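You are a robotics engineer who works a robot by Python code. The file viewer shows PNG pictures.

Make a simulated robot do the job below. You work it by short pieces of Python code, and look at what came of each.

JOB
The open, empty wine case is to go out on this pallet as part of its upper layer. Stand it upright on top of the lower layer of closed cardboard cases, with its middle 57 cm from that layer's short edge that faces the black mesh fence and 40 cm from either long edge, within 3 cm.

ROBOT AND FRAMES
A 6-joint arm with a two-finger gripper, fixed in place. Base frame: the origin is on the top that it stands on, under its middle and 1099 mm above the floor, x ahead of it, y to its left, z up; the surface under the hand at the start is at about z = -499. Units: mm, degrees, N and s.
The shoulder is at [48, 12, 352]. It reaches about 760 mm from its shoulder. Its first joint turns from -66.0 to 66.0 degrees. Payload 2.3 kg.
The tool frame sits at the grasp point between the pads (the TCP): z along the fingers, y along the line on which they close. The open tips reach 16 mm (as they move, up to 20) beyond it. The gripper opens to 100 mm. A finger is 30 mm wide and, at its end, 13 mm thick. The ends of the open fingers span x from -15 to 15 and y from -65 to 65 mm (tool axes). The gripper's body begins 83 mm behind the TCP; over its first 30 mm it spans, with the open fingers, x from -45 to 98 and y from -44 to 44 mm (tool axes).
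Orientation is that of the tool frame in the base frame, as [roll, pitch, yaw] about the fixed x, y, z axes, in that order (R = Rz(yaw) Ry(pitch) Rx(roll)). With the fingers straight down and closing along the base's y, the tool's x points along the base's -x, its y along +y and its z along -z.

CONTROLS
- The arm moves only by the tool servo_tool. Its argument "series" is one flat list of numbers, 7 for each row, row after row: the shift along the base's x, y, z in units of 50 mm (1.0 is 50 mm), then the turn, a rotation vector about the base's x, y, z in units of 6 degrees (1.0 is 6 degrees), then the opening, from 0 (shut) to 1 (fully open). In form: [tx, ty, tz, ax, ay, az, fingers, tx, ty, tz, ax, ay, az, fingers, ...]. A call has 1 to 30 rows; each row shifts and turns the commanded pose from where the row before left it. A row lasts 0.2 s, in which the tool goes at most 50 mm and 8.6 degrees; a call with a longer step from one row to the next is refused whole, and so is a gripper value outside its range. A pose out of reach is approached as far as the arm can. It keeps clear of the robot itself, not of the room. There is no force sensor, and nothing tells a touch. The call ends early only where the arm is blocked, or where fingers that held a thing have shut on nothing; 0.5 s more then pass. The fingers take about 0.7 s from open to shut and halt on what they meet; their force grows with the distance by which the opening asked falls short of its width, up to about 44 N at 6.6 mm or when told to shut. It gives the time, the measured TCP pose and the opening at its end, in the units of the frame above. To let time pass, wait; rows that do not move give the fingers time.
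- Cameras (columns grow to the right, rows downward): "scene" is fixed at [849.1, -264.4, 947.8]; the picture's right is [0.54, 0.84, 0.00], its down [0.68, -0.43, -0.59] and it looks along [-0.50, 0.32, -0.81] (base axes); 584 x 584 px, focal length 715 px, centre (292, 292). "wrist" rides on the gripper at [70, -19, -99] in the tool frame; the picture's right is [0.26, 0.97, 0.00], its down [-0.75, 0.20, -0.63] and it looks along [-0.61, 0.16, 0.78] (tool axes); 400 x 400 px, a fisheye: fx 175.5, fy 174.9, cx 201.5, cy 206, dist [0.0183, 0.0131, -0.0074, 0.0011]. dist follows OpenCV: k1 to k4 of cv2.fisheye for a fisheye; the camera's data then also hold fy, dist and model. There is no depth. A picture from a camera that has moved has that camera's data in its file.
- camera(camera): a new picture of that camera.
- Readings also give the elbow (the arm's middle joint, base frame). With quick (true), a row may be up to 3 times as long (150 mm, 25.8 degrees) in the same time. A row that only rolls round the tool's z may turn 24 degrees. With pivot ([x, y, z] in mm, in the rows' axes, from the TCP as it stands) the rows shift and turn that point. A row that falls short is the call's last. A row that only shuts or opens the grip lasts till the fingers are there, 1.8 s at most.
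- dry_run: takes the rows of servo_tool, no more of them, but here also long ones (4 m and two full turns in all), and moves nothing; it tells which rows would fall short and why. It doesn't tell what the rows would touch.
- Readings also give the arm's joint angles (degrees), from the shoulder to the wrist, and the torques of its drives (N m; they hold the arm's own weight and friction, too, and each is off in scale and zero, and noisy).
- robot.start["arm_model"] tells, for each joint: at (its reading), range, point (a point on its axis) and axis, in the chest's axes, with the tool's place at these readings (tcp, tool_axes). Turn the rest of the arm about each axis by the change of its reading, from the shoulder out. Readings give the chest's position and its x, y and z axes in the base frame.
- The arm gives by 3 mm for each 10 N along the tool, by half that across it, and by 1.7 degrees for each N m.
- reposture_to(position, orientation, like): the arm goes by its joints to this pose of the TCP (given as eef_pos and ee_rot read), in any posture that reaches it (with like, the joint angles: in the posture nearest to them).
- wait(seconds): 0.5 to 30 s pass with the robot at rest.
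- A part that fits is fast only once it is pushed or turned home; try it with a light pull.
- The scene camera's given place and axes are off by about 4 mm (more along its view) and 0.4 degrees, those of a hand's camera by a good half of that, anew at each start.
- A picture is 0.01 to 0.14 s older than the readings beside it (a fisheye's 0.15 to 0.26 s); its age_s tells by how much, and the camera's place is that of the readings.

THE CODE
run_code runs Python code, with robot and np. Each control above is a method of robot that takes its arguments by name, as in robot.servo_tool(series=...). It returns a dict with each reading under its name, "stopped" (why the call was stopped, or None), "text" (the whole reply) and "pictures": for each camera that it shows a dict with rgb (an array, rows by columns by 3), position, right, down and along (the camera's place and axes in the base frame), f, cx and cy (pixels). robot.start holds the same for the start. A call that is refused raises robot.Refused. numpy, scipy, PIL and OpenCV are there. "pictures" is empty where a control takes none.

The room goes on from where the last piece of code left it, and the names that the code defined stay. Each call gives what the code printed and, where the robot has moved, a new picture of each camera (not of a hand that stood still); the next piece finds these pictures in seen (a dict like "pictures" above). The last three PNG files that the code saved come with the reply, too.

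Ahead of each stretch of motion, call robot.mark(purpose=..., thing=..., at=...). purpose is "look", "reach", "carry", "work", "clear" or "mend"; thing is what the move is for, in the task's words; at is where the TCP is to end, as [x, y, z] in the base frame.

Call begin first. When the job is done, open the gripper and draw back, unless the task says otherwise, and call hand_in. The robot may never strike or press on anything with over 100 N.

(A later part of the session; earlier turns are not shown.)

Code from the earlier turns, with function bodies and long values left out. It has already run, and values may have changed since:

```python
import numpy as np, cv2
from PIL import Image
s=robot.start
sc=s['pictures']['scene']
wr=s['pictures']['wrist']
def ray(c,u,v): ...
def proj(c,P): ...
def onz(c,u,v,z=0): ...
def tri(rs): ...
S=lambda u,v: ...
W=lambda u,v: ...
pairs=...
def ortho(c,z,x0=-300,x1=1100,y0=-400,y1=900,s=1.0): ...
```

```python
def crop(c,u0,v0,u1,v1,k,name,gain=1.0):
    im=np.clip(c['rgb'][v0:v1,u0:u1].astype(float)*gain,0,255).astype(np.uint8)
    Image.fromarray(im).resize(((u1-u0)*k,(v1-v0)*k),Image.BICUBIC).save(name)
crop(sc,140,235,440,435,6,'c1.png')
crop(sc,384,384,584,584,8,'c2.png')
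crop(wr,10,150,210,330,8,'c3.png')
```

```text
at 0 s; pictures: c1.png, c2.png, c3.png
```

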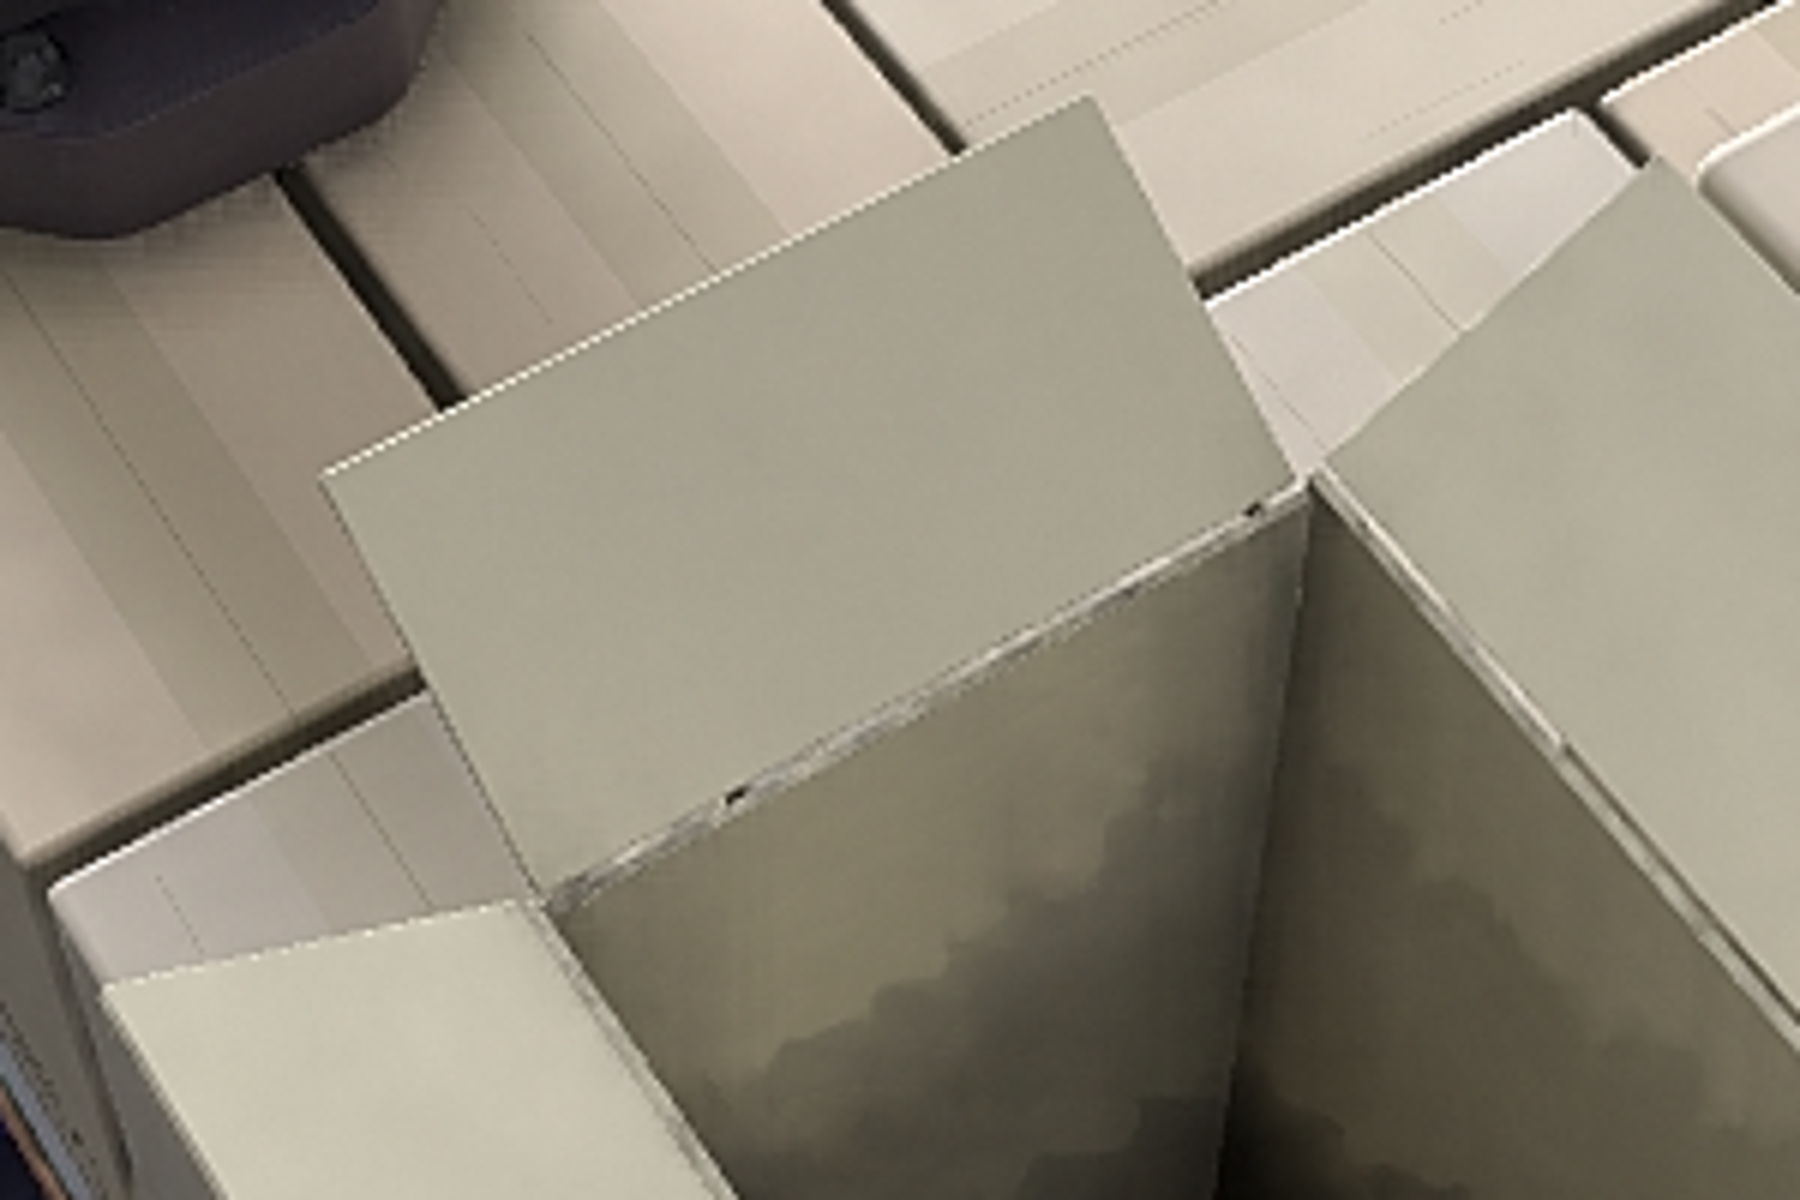

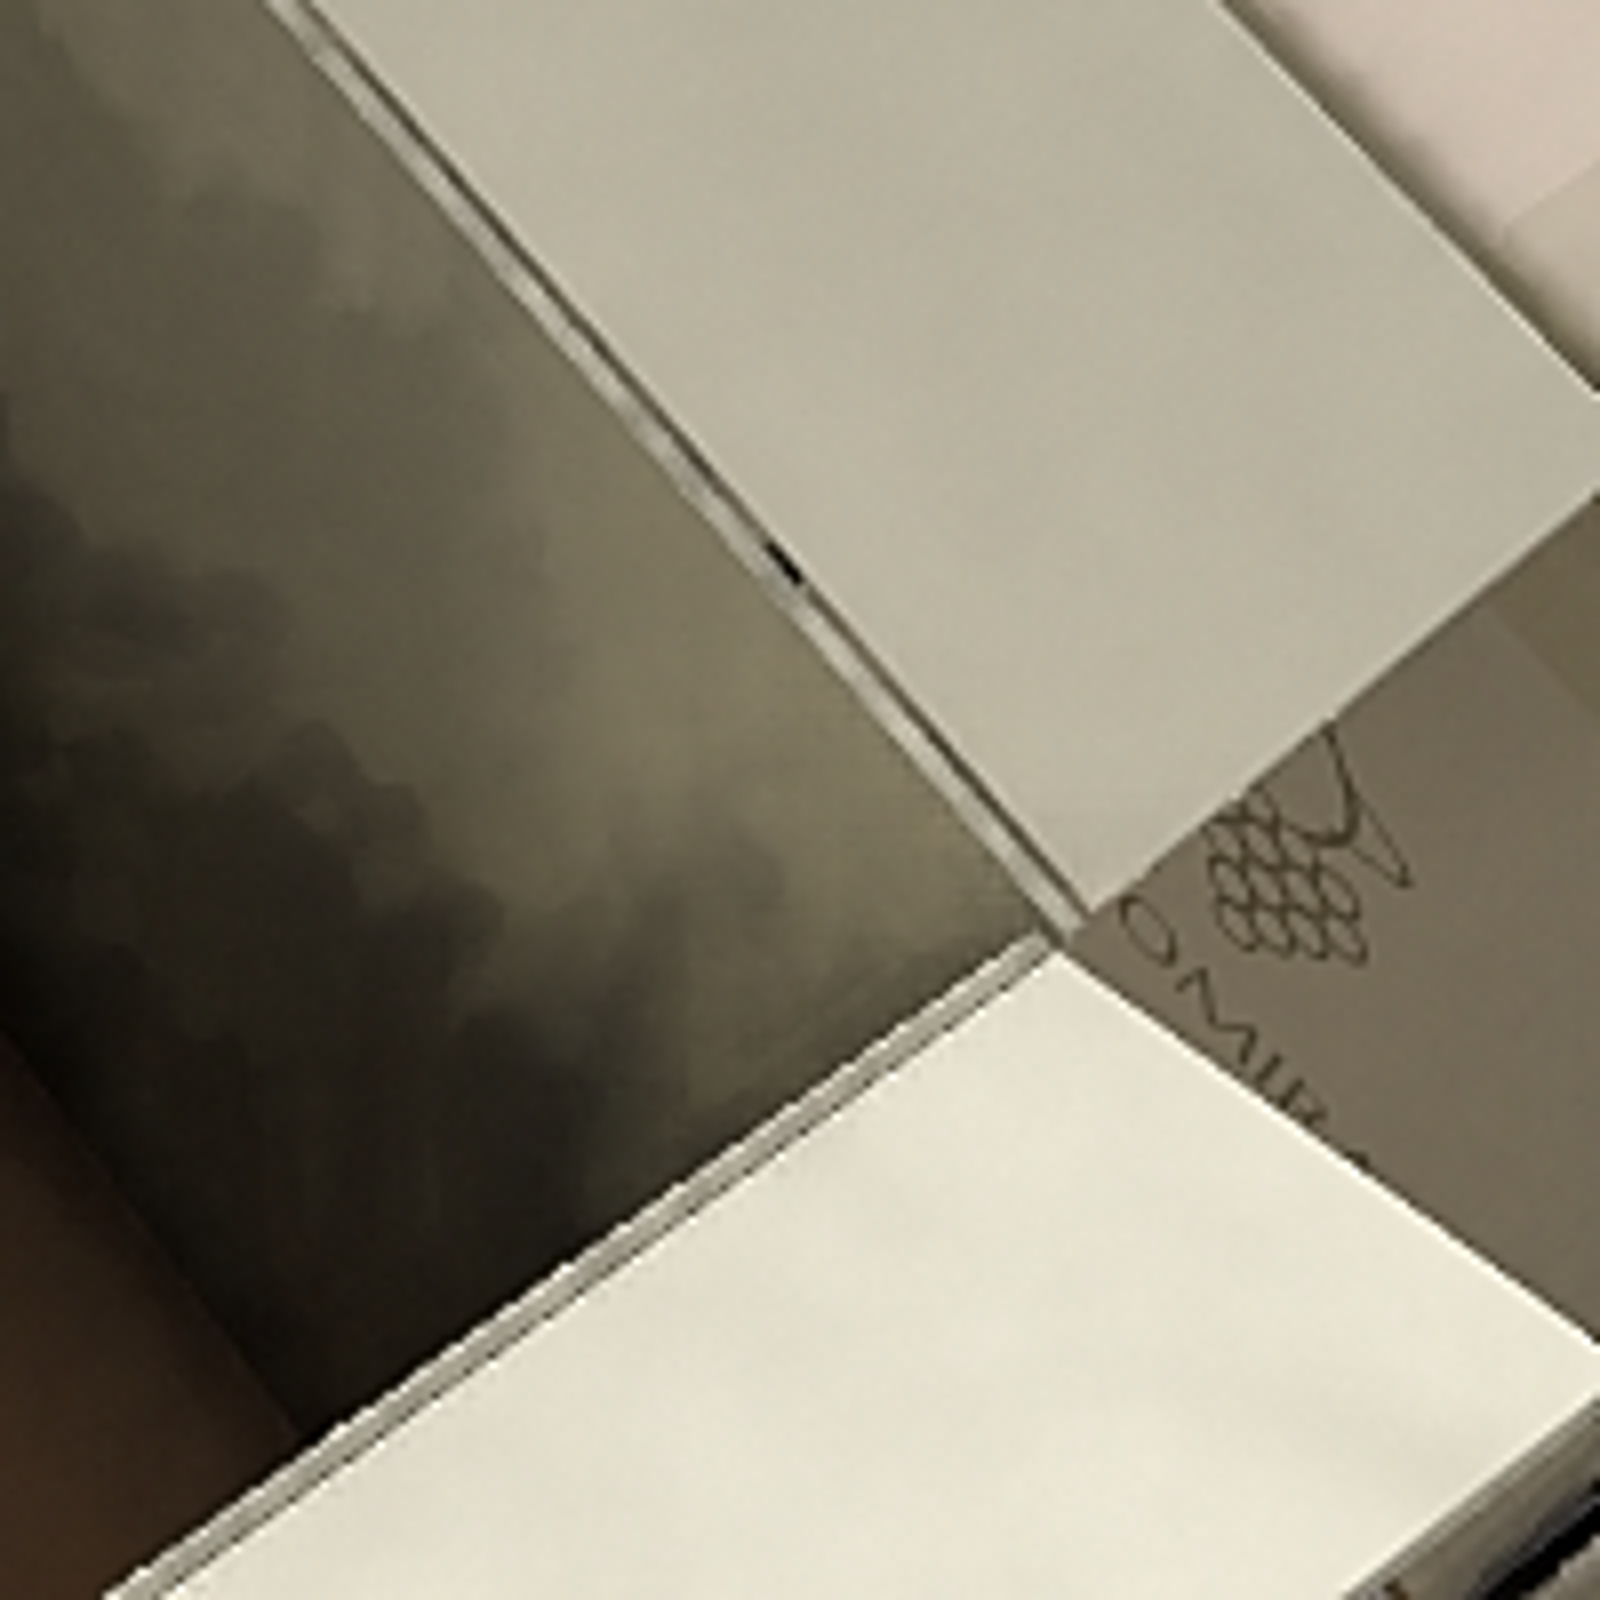

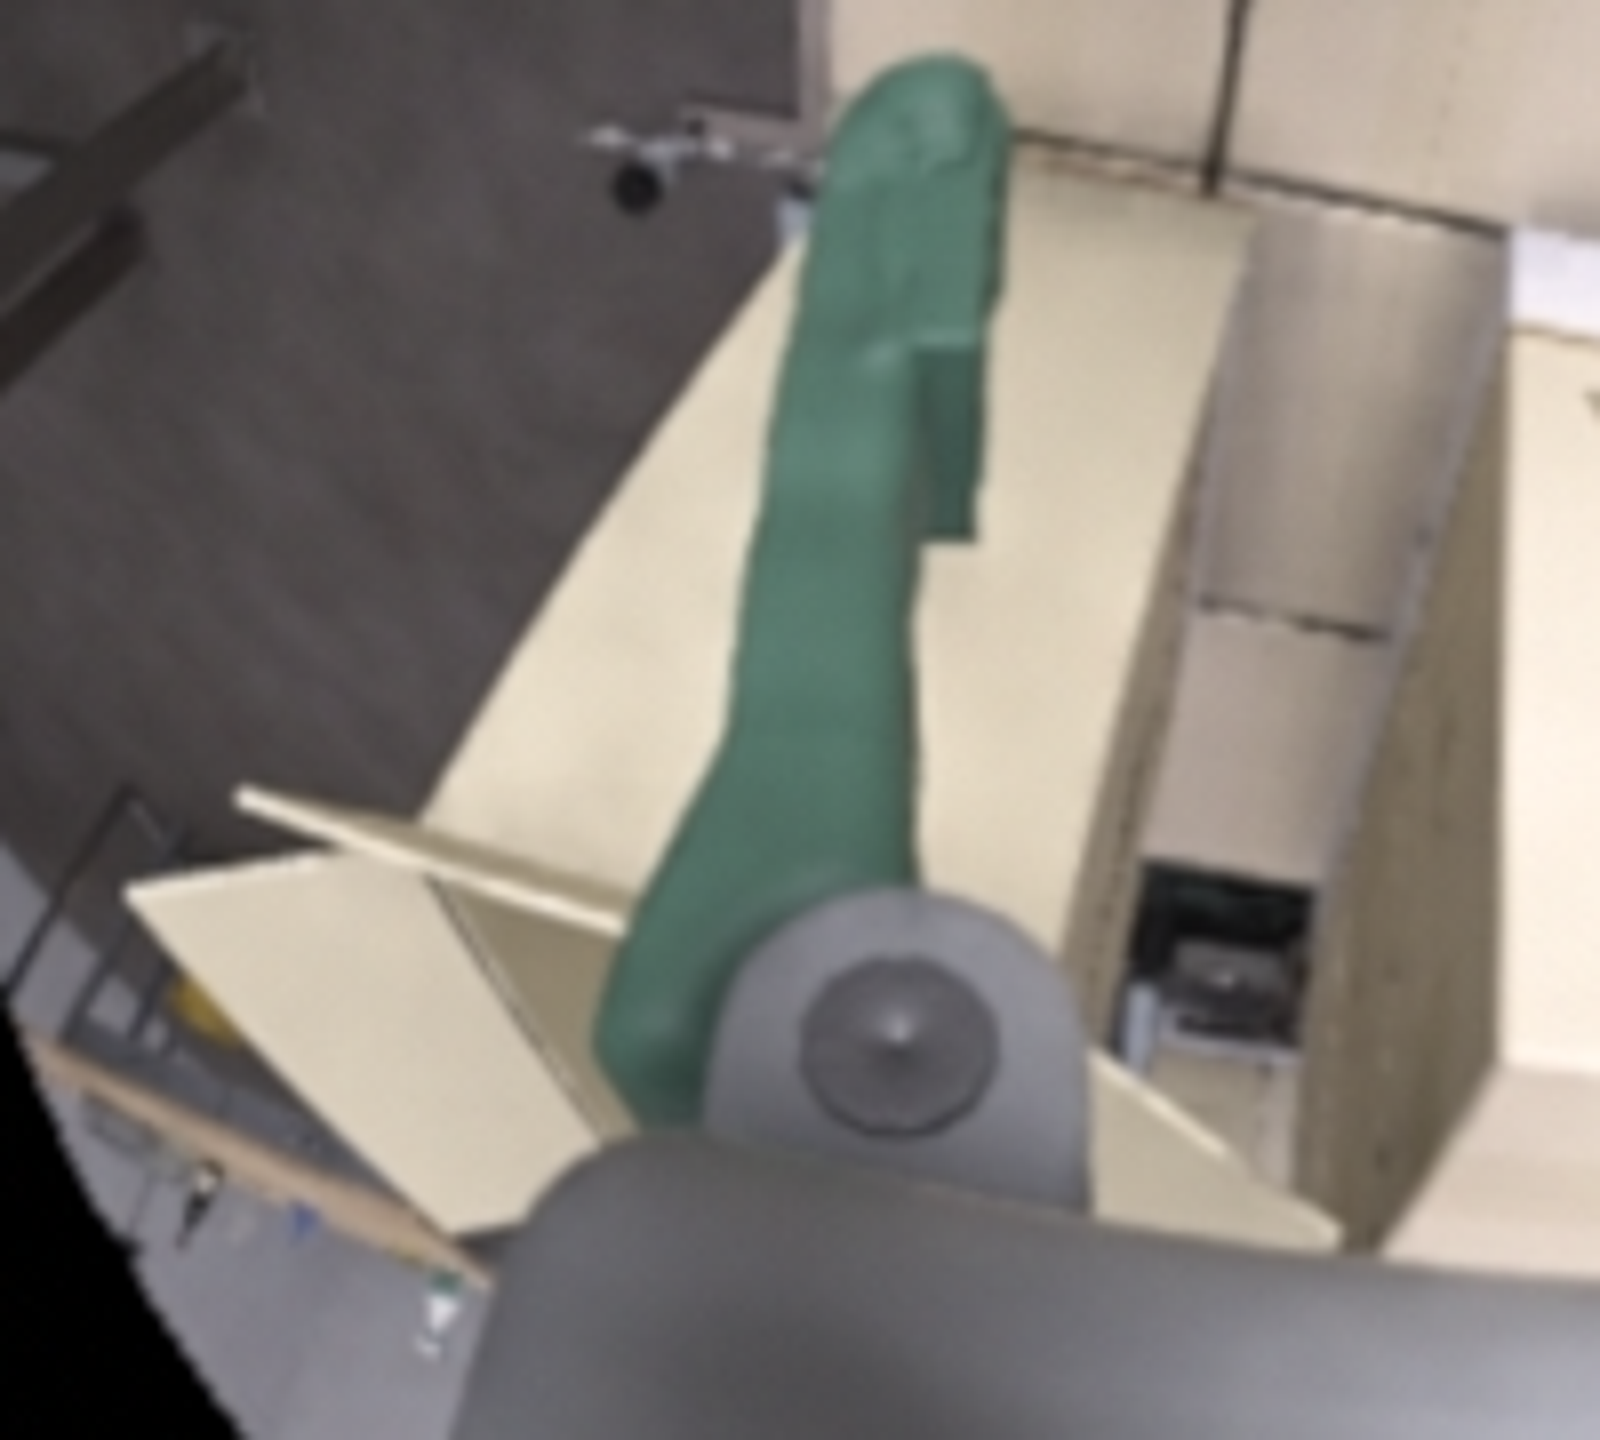

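```python
from scipy.spatial.transform import Rotation as Rot
from scipy.optimize import least_squares
def adj(c,p):
    # offset in the camera's own axes
    A=np.array([c['right'],c['down'],c['along']]).T
    A2=A@Rot.from_rotvec(np.radians(p[3:6])).as_matrix()
    d=dict(c);d['position']=np.array(c['position'])+A@p[:3];d['right'],d['down'],d['along']=A2.T
    return d
C=lambda u0,v0,k:(lambda u,v:(u0+(u+.5)/k-.5,v0+(v+.5)/k-.5))
C1=C(140,235,6);C2=C(384,384,8);C3=C(10,150,8)
# seam crossings read from the two top views (col,row)
def O(c,col,row): return tuple(proj(c,[row-300,col-400,0]))
ground=[((798,423),(808,421)),((561,423),(571,421)),((799,588),(808,583)),((559,344),(570,341)),((1032,423),(1043,420)),((237,583),(247,579)),((722,589),(731,584)),((884,589),(890,583)),((1034,584),(1045,579)),((397,450),(407,450))]
def boxpts(b):
    x0,y0,yaw,L,Wd,H,fl,a1,a2,a3=b
    R=Rot.from_euler('z',yaw,degrees=True).as_matrix()
    c=lambda a:np.cos(np.radians(a));s_=lambda a:np.sin(np.radians(a))
    P={'nR':(-L/2,-Wd/2,H),'nL':(-L/2,Wd/2,H),'fL':(L/2,Wd/2,H),'fR':(L/2,-Wd/2,H),
     'tnR':(-L/2-fl*c(a1),-Wd/2+1.5,H+fl*s_(a1)),'tnL':(-L/2-fl*c(a1),Wd/2-1.5,H+fl*s_(a1)),
     'tRn':(-L/2,-Wd/2-fl*c(a2),H+fl*s_(a2)),'tRf':(L/2,-Wd/2-fl*c(a2),H+fl*s_(a2)),
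     'tLn':(-L/2,Wd/2+fl*c(a3),H+fl*s_(a3)),'tLf':(L/2,Wd/2+fl*c(a3),H+fl*s_(a3)),
     'tfR':(L/2+fl*c(a1),-Wd/2+1.5,H+fl*s_(a1)),'tfL':(L/2+fl*c(a1),Wd/2-1.5,H+fl*s_(a1)),
     'bnL':(-L/2-1.5,Wd/2+1.5,0),'bnR':(-L/2-1.5,-Wd/2-1.5,0),'bfL':(L/2+1.5,Wd/2+1.5,0),'bfR':(L/2+1.5,-Wd/2-1.5,0),'inL':(-L/2+1.5,Wd/2-1.5,4)}
    return {k:R@np.array(v)+[x0,y0,0] for k,v in P.items()}
obsS={'nR':C1(540,905),'nL':C1(1308,478),'fL':C2(1062,935),'tnR':C1(320,474),'tnL':C1(1090,92),'tRn':C1(102,990),'tLn':C1(1658,156),'inL':S(1020,1355),'tLf':C2(1652,450),'tfL':C2(1630,1370)}
obsW={'tnR':C3(236,800),'tRn':C3(127,893),'tRf':C3(450,1234),'tLn':C3(1342,1232),'bnL':C3(1256,212)}
def res(p):
    a=adj(sc,p[:6]);w=adj(wr,p[6:12]);B=boxpts(p[12:22]);r=[]
    r+=list(p[:6]/[3,3,5,.3,.3,.3]);r+=list(p[6:12]/[1.7,1.7,2.5,.2,.2,.2])
    for k,uv in obsS.items(): r+=list((proj(a,B[k])-uv)/1.0)
    for k,uv in obsW.items(): r+=list((proj(w,B[k])-uv)/.7)
    for g,h in ground:
        r+=list((onz(a,*O(sc,*g),-2)-onz(w,*O(wr,*h),-2))[:2]/1.5)
    return np.array(r)
p0=np.r_[np.zeros(12),652,-52,0,232,155,340,78,27,27,27]
f=least_squares(res,p0);print(f.x.round(2),f.cost);print(np.sqrt(np.diag(np.linalg.inv(f.jac.T@f.jac))).round(2))
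print(f.fun.round(1))
pS=f.x[:6];pW=f.x[6:12];box=f.x[12:22]
scA=adj(sc,pS);wrA=adj(wr,pW)
for k,v in boxpts(box).items(): print(k,v.round(1))
for p in [(94,572),(1135,147),(1271,262),(249,829),(608,360),(1620,542),(445,1150)]:
    print(p,onz(scA,*S(*p),-1).round(1))
print('upper',tri([ray(scA,*S(1270,790)),ray(wrA,*W(790,1130))]),onz(wrA,*W(796,712)))
# pad geometry in the tool frame from the wrist picture (x=+15 face)
R0=Rot.from_euler('xyz',s['ee_rot'],degrees=True).as_matrix();T0=np.array(s['eef_pos'])
for nm,uv,x in [('padtop near',(530,772),15),('padtop far',(527,870),-15),('r padtop near',(1065,887),15),('r padtop far',(1018,958),-15),('r tip',(1075,762),10),('l tip',(520,630),10)]:
    o,d=ray(wr,*W(*uv));o=R0.T@(o-T0);d=R0.T@d;print(nm,(o+d*(x-o[0])/d[0]).round(1))
```

```text
[ 2.5300e+00  9.0000e-02  2.8100e+00  2.7000e-01  2.2000e-01 -2.0000e-02
 -6.7000e-01 -2.0000e-02 -1.6200e+00 -8.0000e-02  3.0000e-02  1.4000e-01
  6.4863e+02 -4.9680e+01 -2.0000e-02  2.3355e+02  1.5460e+02  3.3772e+02
  7.9530e+01  2.9460e+01  3.0310e+01  3.0140e+01] 30.872700562151984
[2.18 2.06 3.8  0.11 0.13 0.15 1.57 1.47 1.98 0.15 0.15 0.13 2.04 1.92
 0.2  1.2  1.01 1.89 0.76 0.97 1.06 1.28]
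[ 0.8  0.   0.6  0.9  0.7 -0.1 -0.4 -0.  -0.6 -0.4  0.2  0.7 -0.8  0.2
  1.   0.4 -0.2 -0.7 -1.  -1.4 -0.1 -2.2  2.   0.5  0.2  1.9  0.2 -0.1
 -3.   0.7  2.3  0.6 -1.7 -0.2  1.2 -0.2  0.2 -0.3 -0.8  0.2  1.6  0.1
 -1.  -0.1 -0.6  0.1  0.8  0.2  0.1 -0.5 -0.8 -1.   1.1  0.4  0.9  0.3
  1.3  2.2  0.4 -1.3 -1.7  0.2]
nR [ 531.8 -126.9  337.7]
nL [531.9  27.7 337.7]
fL [765.4  27.6 337.7]
fR [ 765.4 -127.   337.7]
tnR [ 462.6 -125.4  376.8]
tnL [462.6  26.2 376.8]
tRn [ 531.8 -195.6  377.9]
tRf [ 765.4 -195.7  377.9]
tLn [531.9  96.4 377.7]
tLf [765.5  96.4 377.7]
tfR [ 834.6 -125.5  376.8]
tfL [834.7  26.1 376.8]
bnL [530.4  29.2   0. ]
bnR [ 530.3 -128.4    0. ]
bfL [766.9  29.1   0. ]
bfR [ 766.9 -128.5    0. ]
inL [533.4  26.2   4. ]
(94, 572) [-197.1 -155.    -1. ]
(1135, 147) [-202.2  646.8   -1. ]
(1271, 262) [-43.2 646.1  -1. ]
(249, 829) [  41.2 -154.1   -1. ]
(608, 360) [-201.3  205.5   -1. ]
(1620, 542) [290.2 654.1  -1. ]
(445, 1150) [ 285.2 -152.1   -1. ]
upper (array([515.5, 126.1, 340.1]), [0.1, 0.1]) [512.08680237 124.15483121   0.        ]
padtop near [ 15.  -39.4 -27.6]
padtop far [-15.  -43.4 -15.9]
r padtop near [ 15.   35.4 -28.6]
r padtop far [-15.   46.1 -15.1]
r tip [10.  56.4 19.3]
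l tip [ 10.  -57.6  20.4]
at 0 s; pictures: none, as the robot has not moved
```

```python
am=s['arm_model'];CH=np.array(s['chest position'])
q0=np.array(am['at']);rng=np.array(am['range'])
def fk(q,pts=False):
    R=np.eye(3);t=np.zeros(3);J=[]
    for i in range(7):
        a=np.array(am['axis'][i]);p=np.array(am['point'][i]);J.append(R@p+t+CH)
        if np.linalg.norm(a)==0: continue
        Ri=Rot.from_rotvec(a/np.linalg.norm(a)*np.radians(q[i]-q0[i])).as_matrix()
        t=t+R@(p-Ri@p);R=R@Ri
    P=R@np.array(am['tcp'])+t+CH;Rt=R@np.array(am['tool_axes']).T
    return (P,Rt,np.array(J)) if pts else (P,Rt)
idx=[0,1,3,4,5,6]
def ik(P,R,qi):
    def r(x):
        q=np.zeros(7);q[idx]=x;p,Rt=fk(q)
        return np.r_[p-P,200*Rot.from_matrix(Rt@R.T).as_rotvec()]
    f=least_squares(r,np.array(qi,float)[idx]);q=np.zeros(7);q[idx]=f.x;return q,np.sqrt(2*f.cost)
a=np.radians(30);zt=np.array([np.cos(a),0,-np.sin(a)]);nf=np.array([np.sin(a),0,np.cos(a)])
hinge=np.array([531.8,-49.7,337.0])
G=hinge-32*zt;PRE=hinge-125*zt
print(G,PRE)
cen=np.array([648.6,-49.7,0]);goal=np.array([371,246,0.])
Rz=lambda d:Rot.from_euler('z',d,degrees=True).as_matrix()
opts={}
for sg in (1,-1):
    y=sg*nf;Rg=np.array([np.cross(y,zt),y,zt]).T
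    for seed in ([10,0,0,135,-15,-30,90],[10,0,0,135,-15,-30,-90]):
        q,e=ik(PRE,Rg,seed)
        if abs(q[6])>172 or e>1: continue
        qg,_=ik(G,Rg,q);qq=qg
        for u in np.linspace(0,1,10):
            qq,e=ik(cen+(goal-cen)*u+Rz(90*u)@(G-cen),Rz(90*u)@Rg,qq)
        print(sg,q.round(1),qg.round(1),qq.round(1),Rot.from_matrix(Rg).as_euler('xyz',degrees=True).round(1))
        opts[sg]=(Rg,q,qg)
for sg in opts:
    print(sg)
    for u in np.linspace(0,1,9):
        P,Rt=fk(q0+(opts[sg][1]-q0)*u)
        print(P.round(0),(P+Rt@[0,65,18]).round(0),(P+Rt@[0,-65,18]).round(0),(P+Rt@[98,-19,-99]).round(0))
```

```text
[504.08718708 -49.7        353.        ] [423.54682453 -49.7        399.5       ]
1 [ 11.6  -5.7   0.  137.9 -41.3 -15.3 124.4] [  8.7  14.7   0.  126.5 -20.5 -22.1 104.7] [  12.5   23.2    0.   112.2 -119.8  -77.   134.7] [120.   0.  90.]
-1 [ 11.6  -5.7   0.  137.9 -41.2 -15.3 -55.7] [  8.7  14.7   0.  126.5 -20.4 -22.1 -75.4] [  12.5   23.2    0.   112.3 -119.8  -77.   -45.4] [-120.    0.  -90.]
-1 [ 11.6  -5.7   0.  137.9 -41.2 -15.3 -55.7] [  8.7  14.7   0.  126.5 -20.4 -22.1 -75.4] [  12.5   23.2    0.   112.3 -119.8  -77.   -45.4] [-120.    0.  -90.]
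1
[318.  80. 376.] [318. 145. 358.] [318.  15. 358.] [220.  61. 474.]
[346.  50. 368.] [365. 111. 349.] [332. -14. 350.] [232.  60. 450.]
[370.  21. 365.] [405.  76. 351.] [345. -38. 344.] [250.  58. 428.]
[390.  -5. 366.] [437.  43. 361.] [358. -57. 338.] [271.  55. 411.]
[406. -26. 370.] [460.  13. 377.] [371. -70. 333.] [292.  51. 401.]
[417. -41. 377.] [474. -11. 396.] [383. -76. 330.] [310.  47. 399.]
[424. -50. 384.] [480. -30. 415.] [394. -75. 329.] [324.  46. 404.]
[426. -53. 392.] [479. -43. 433.] [403. -66. 330.] [330.  47. 416.]
[424. -50. 400.] [472. -50. 447.] [407. -50. 334.] [328.  48. 433.]
-1
[318.  80. 376.] [318. 145. 358.] [318.  15. 358.] [220.  61. 474.]
[346.  50. 368.] [340. 113. 345.] [357. -16. 354.] [237.  22. 453.]
[370.  21. 365.] [358.  81. 336.] [392. -43. 359.] [256. -17. 437.]
[390.  -5. 366.] [373.  49. 330.] [422. -64. 370.] [275. -55. 429.]
[406. -26. 370.] [384.  20. 326.] [447. -78. 385.] [293. -88. 427.]
[417. -41. 377.] [393.  -5. 325.] [464. -83. 401.] [ 311. -115.  432.]
[424. -50. 384.] [400. -26. 326.] [474. -79. 418.] [ 327. -135.  440.]
[426. -53. 392.] [404. -41. 329.] [477. -68. 434.] [ 339. -146.  452.]
[424. -50. 400.] [407. -50. 334.] [472. -50. 447.] [ 347. -148.  465.]
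at 0 s; pictures: none, as the robot has not moved
```

```python
Rg=opts[-1][0]
def boxd(P,lo,hi): return np.linalg.norm(np.maximum(np.maximum(np.array(lo)-P,P-np.array(hi)),0),axis=-1)
fp=np.array([[x,y,z] for x in(-15,15) for y in(-65,-45,45,65) for z in (20,0,-30,-60)]+[[x,y,z] for x in(-45,98) for y in(-44,44) for z in(-83,-113)])
def clear(P,R):
    Q=P+fp@R.T
    F=np.stack([(Q-hinge)@zt,Q[:,1]-hinge[1],(Q-hinge)@nf],-1)
    return boxd(F,[-80,-78,-2],[0,78,2]).min().round(0),boxd(Q,[512,124,0],[1000,360,341]).min().round(0)
for d in (125,140,150):
    Pp=hinge-d*zt;q,e=ik(Pp,Rg,opts[-1][1])
    print(d,Pp.round(1),q.round(1),np.min([clear(*fk(q0+(q-q0)*u)) for u in np.linspace(0,1,30)],0))
```

```text
125 [423.5 -49.7 399.5] [ 11.6  -5.7   0.  137.9 -41.2 -15.3 -55.7] [ 10. 143.]
140 [410.6 -49.7 407. ] [ 12.3  -9.3   0.  139.1 -49.4 -14.  -47.7] [ 22. 146.]
150 [401.9 -49.7 412. ] [ 12.7 -11.7   0.  139.7 -56.3 -13.3 -40.9] [ 30. 148.]
at 0 s; pictures: none, as the robot has not moved
```

```python
PRE=hinge-142*zt;qp,e=ik(PRE,Rg,opts[-1][1])
robot.mark(purpose='reach',thing='open, empty wine case',at=[float(v) for v in G.round(1)])
r=robot.reposture_to(position=[float(v) for v in PRE],orientation=[-120.,0.,-90.],like=[float(v) for v in qp])
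print(r['text'])
```

```text
time: 2.9
eef_pos: [409.6, -49.6, 408.2]
ee_rot: [-119.9, 0.3, -89.9]
width: 100.1
joint angles: [12.7, -9.6, 0.0, 139.1, -52.6, -14.2, -44.5]
joint torques: [-0.72, -3.57, -0.24, -3.89, 0.18, -0.66, 0.0]
elbow: [25.8, -6.0, 650.8]
chest position: [0.1, -0.6, 351.7]
chest axes: [[1.0, 0.0, 0.0], [0.0, 1.0, 0.0], [0.0, 0.0, 1.0]]
at 3 s; pictures: scene, wrist
```

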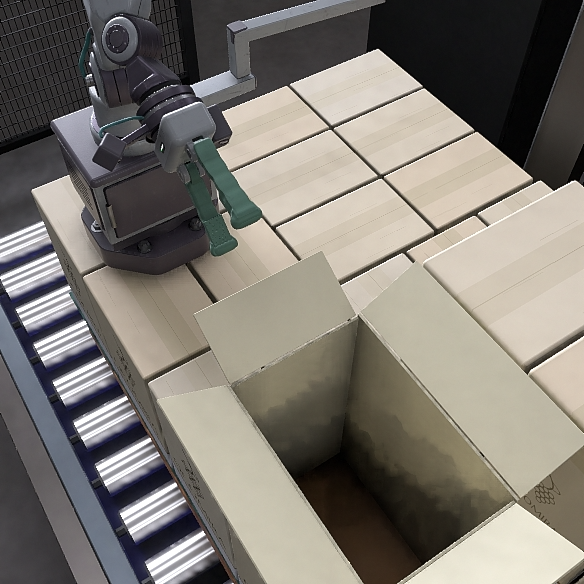

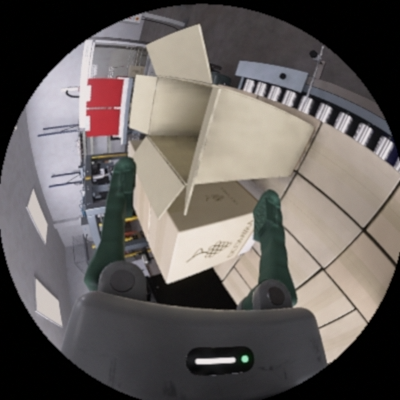

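```python
w1=seen['wrist'];s1=seen['scene'];r1=r
edges=[('nR','nL'),('nL','fL'),('fL','fR'),('fR','nR'),('nR','tnR'),('tnR','tnL'),('tnL','nL'),('nR','tRn'),('tRn','tRf'),('tRf','fR'),('nL','tLn'),('tLn','tLf'),('tLf','fL'),('fR','tfR'),('tfR','tfL'),('tfL','fL'),('nR','bnR'),('nL','bnL'),('bnL','bnR'),('fR','bfR'),('bnR','bfR')]
def overlay(c,B,k,name,win=None,draw=True):
    im=np.array(Image.fromarray(c['rgb']).resize((c['rgb'].shape[1]*k,c['rgb'].shape[0]*k),Image.BICUBIC))
    if draw:
        for a_,b_ in edges:
            uv=(proj(c,np.linspace(B[a_],B[b_],20))+.5)*k-.5
            cv2.polylines(im,[uv.round().astype(np.int32)],False,(255,0,0),1,cv2.LINE_AA)
    if win: im=im[win[1]*k:win[3]*k,win[0]*k:win[2]*k]
    Image.fromarray(im).save(name)
overlay(adj(w1,pW),boxpts(box),7,'w1.png',(110,10,340,240))
overlay(adj(w1,pW),boxpts(box),7,'w1b.png',(110,10,340,240),False)
```

```text
at 3 s; pictures: w1.png, w1b.png
```

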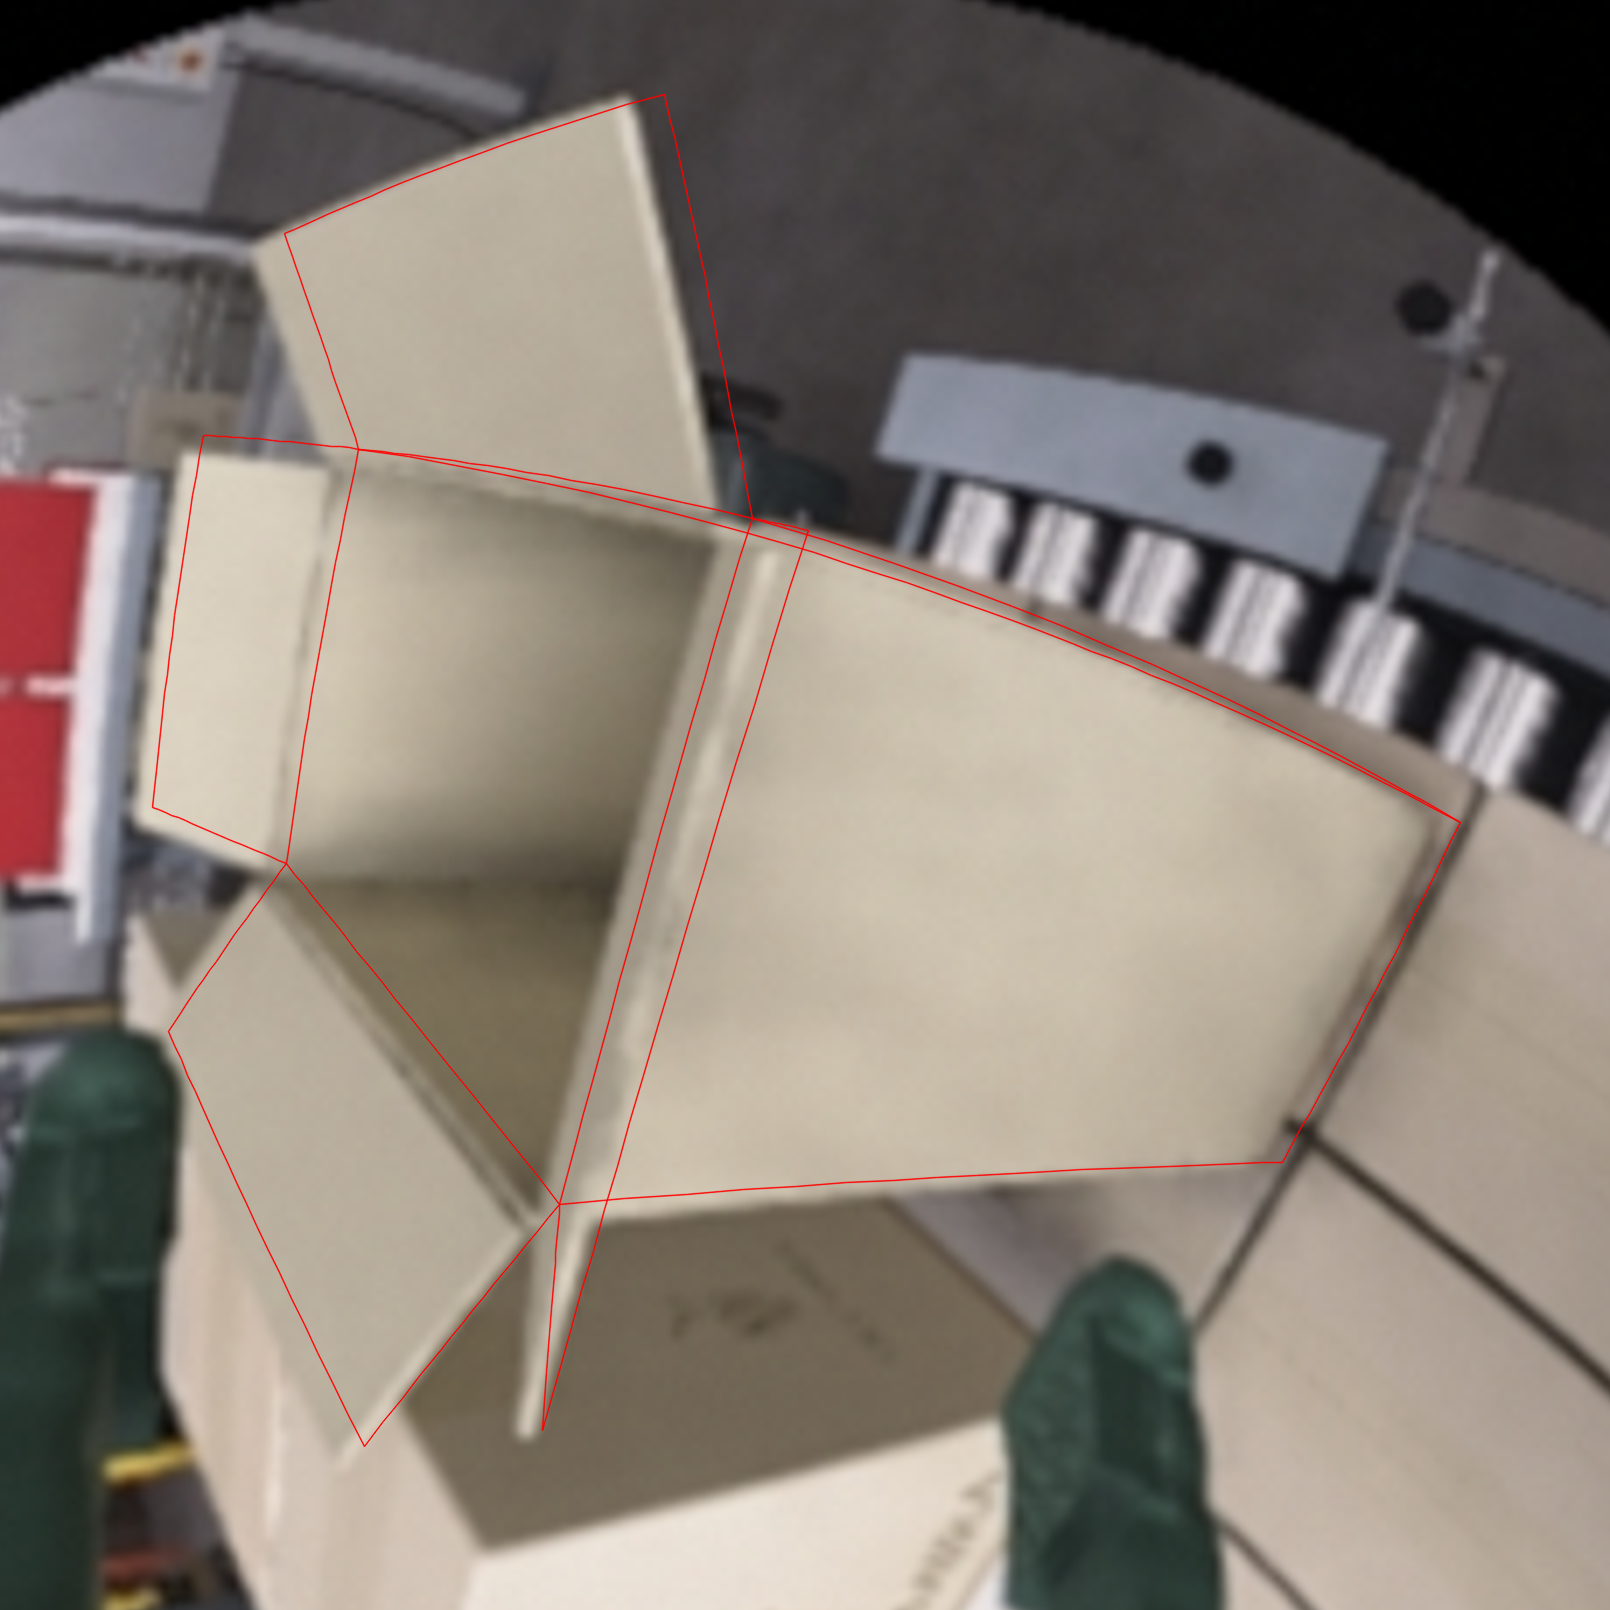

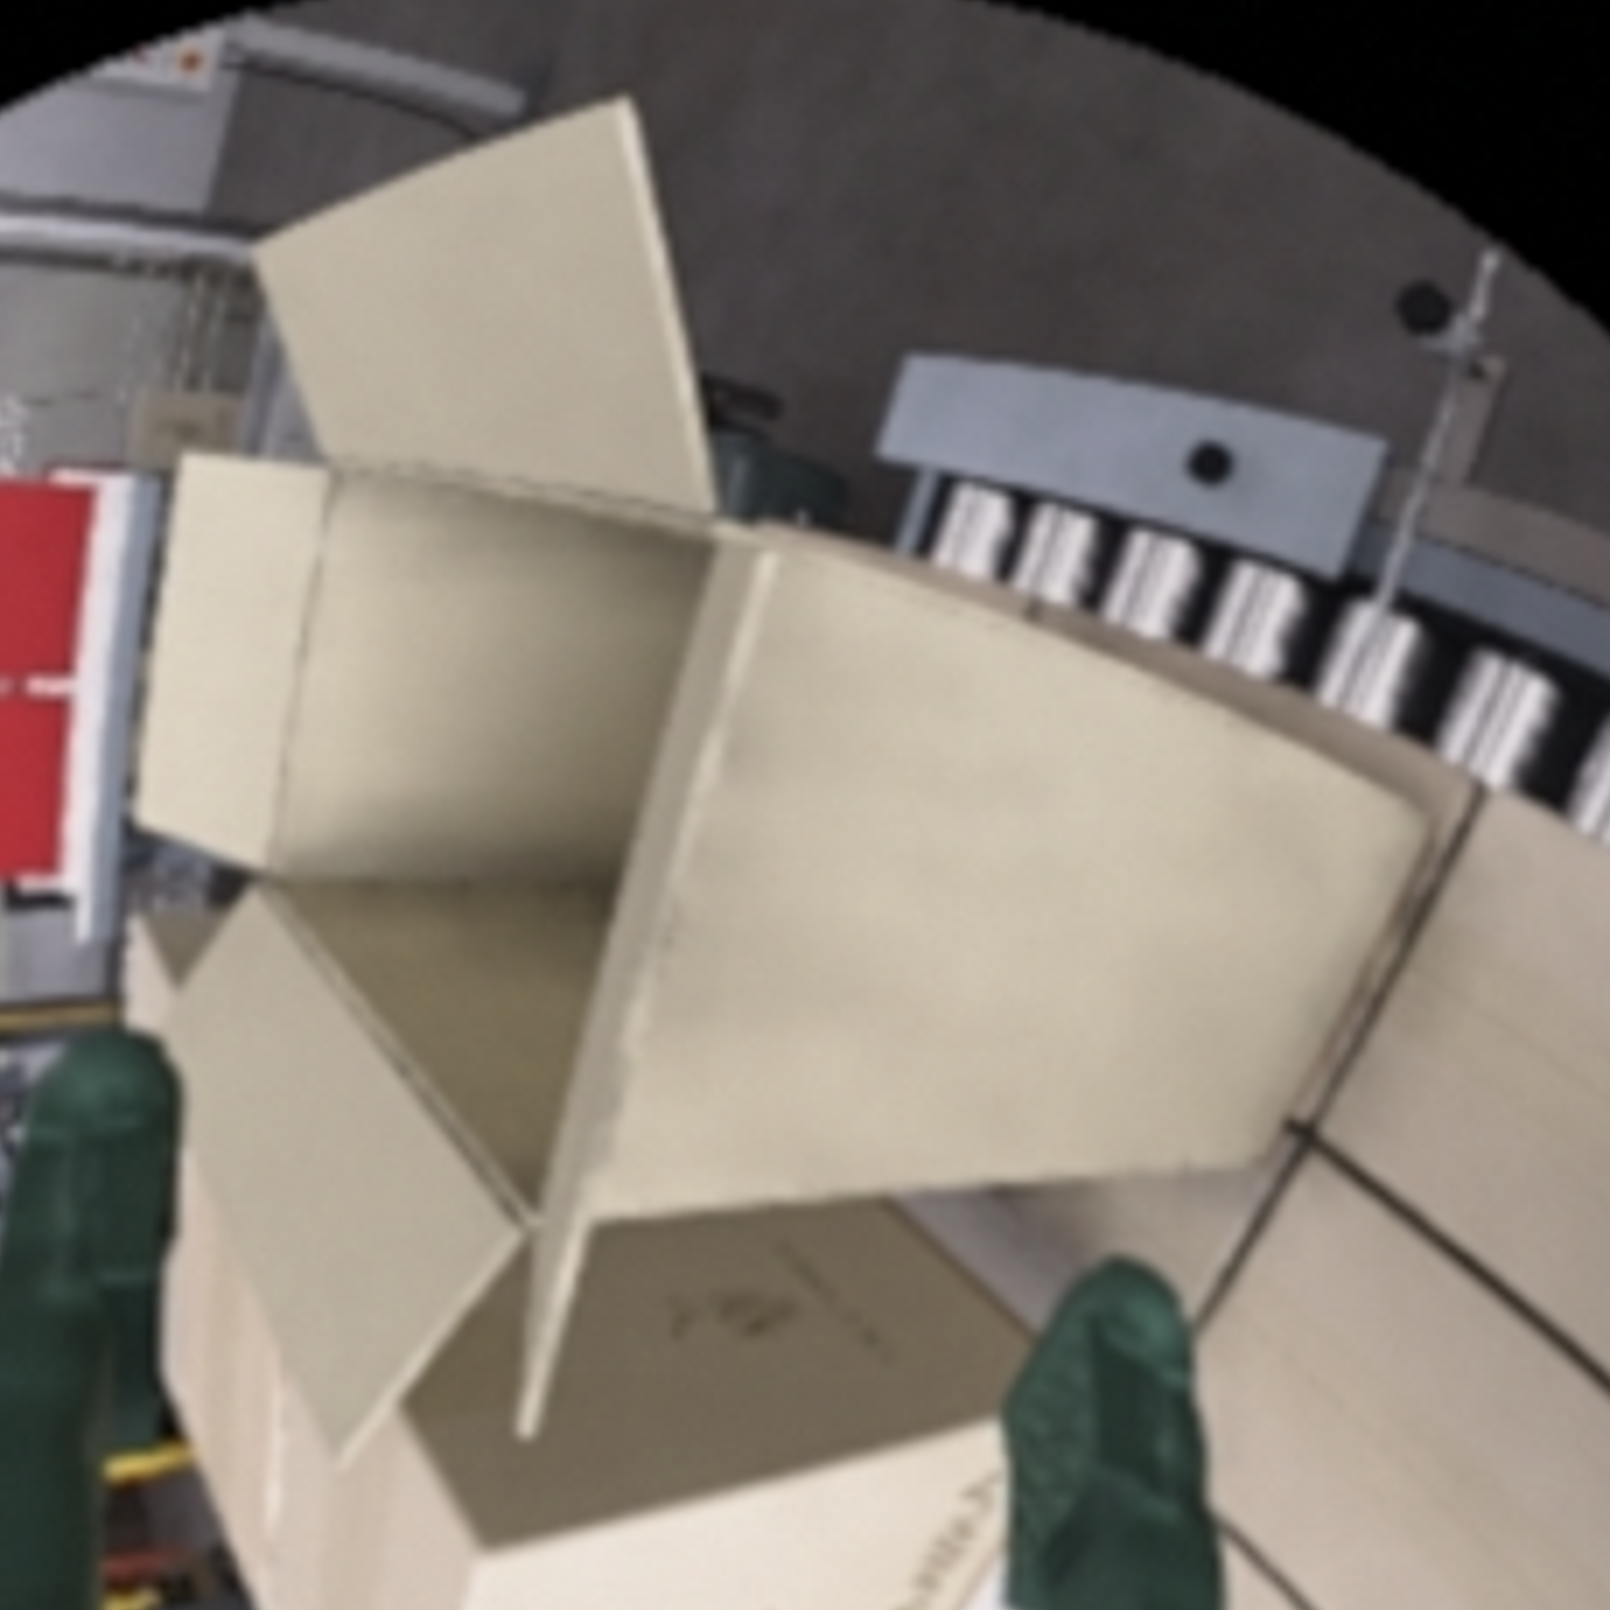

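```python
rr=robot.camera(camera='wrist');print(rr['text']);w2=rr['pictures']['wrist']
for c in (w1,w2): print({k:v for k,v in c.items() if k in('position','right','down','along','age_s')})
print(np.abs(w1['rgb'].astype(float)-w2['rgb']).mean())
overlay(adj(w2,pW),boxpts(box),7,'w1.png',(110,10,340,240))
```

```text
taken
{'position': array([ 331.9, -119.8,  474.1]), 'right': array([-0.484 , -0.253 , -0.8377]), 'down': array([-0.6472,  0.7478,  0.148 ]), 'along': array([ 0.589 ,  0.6138, -0.5257]), 'age_s': 0.253}
{'position': array([ 331.9, -119.8,  474.1]), 'right': array([-0.484 , -0.253 , -0.8377]), 'down': array([-0.6472,  0.7478,  0.148 ]), 'along': array([ 0.589 ,  0.6138, -0.5257]), 'age_s': 0.253}
8.5459875
at 3 s; pictures: w1.png
```

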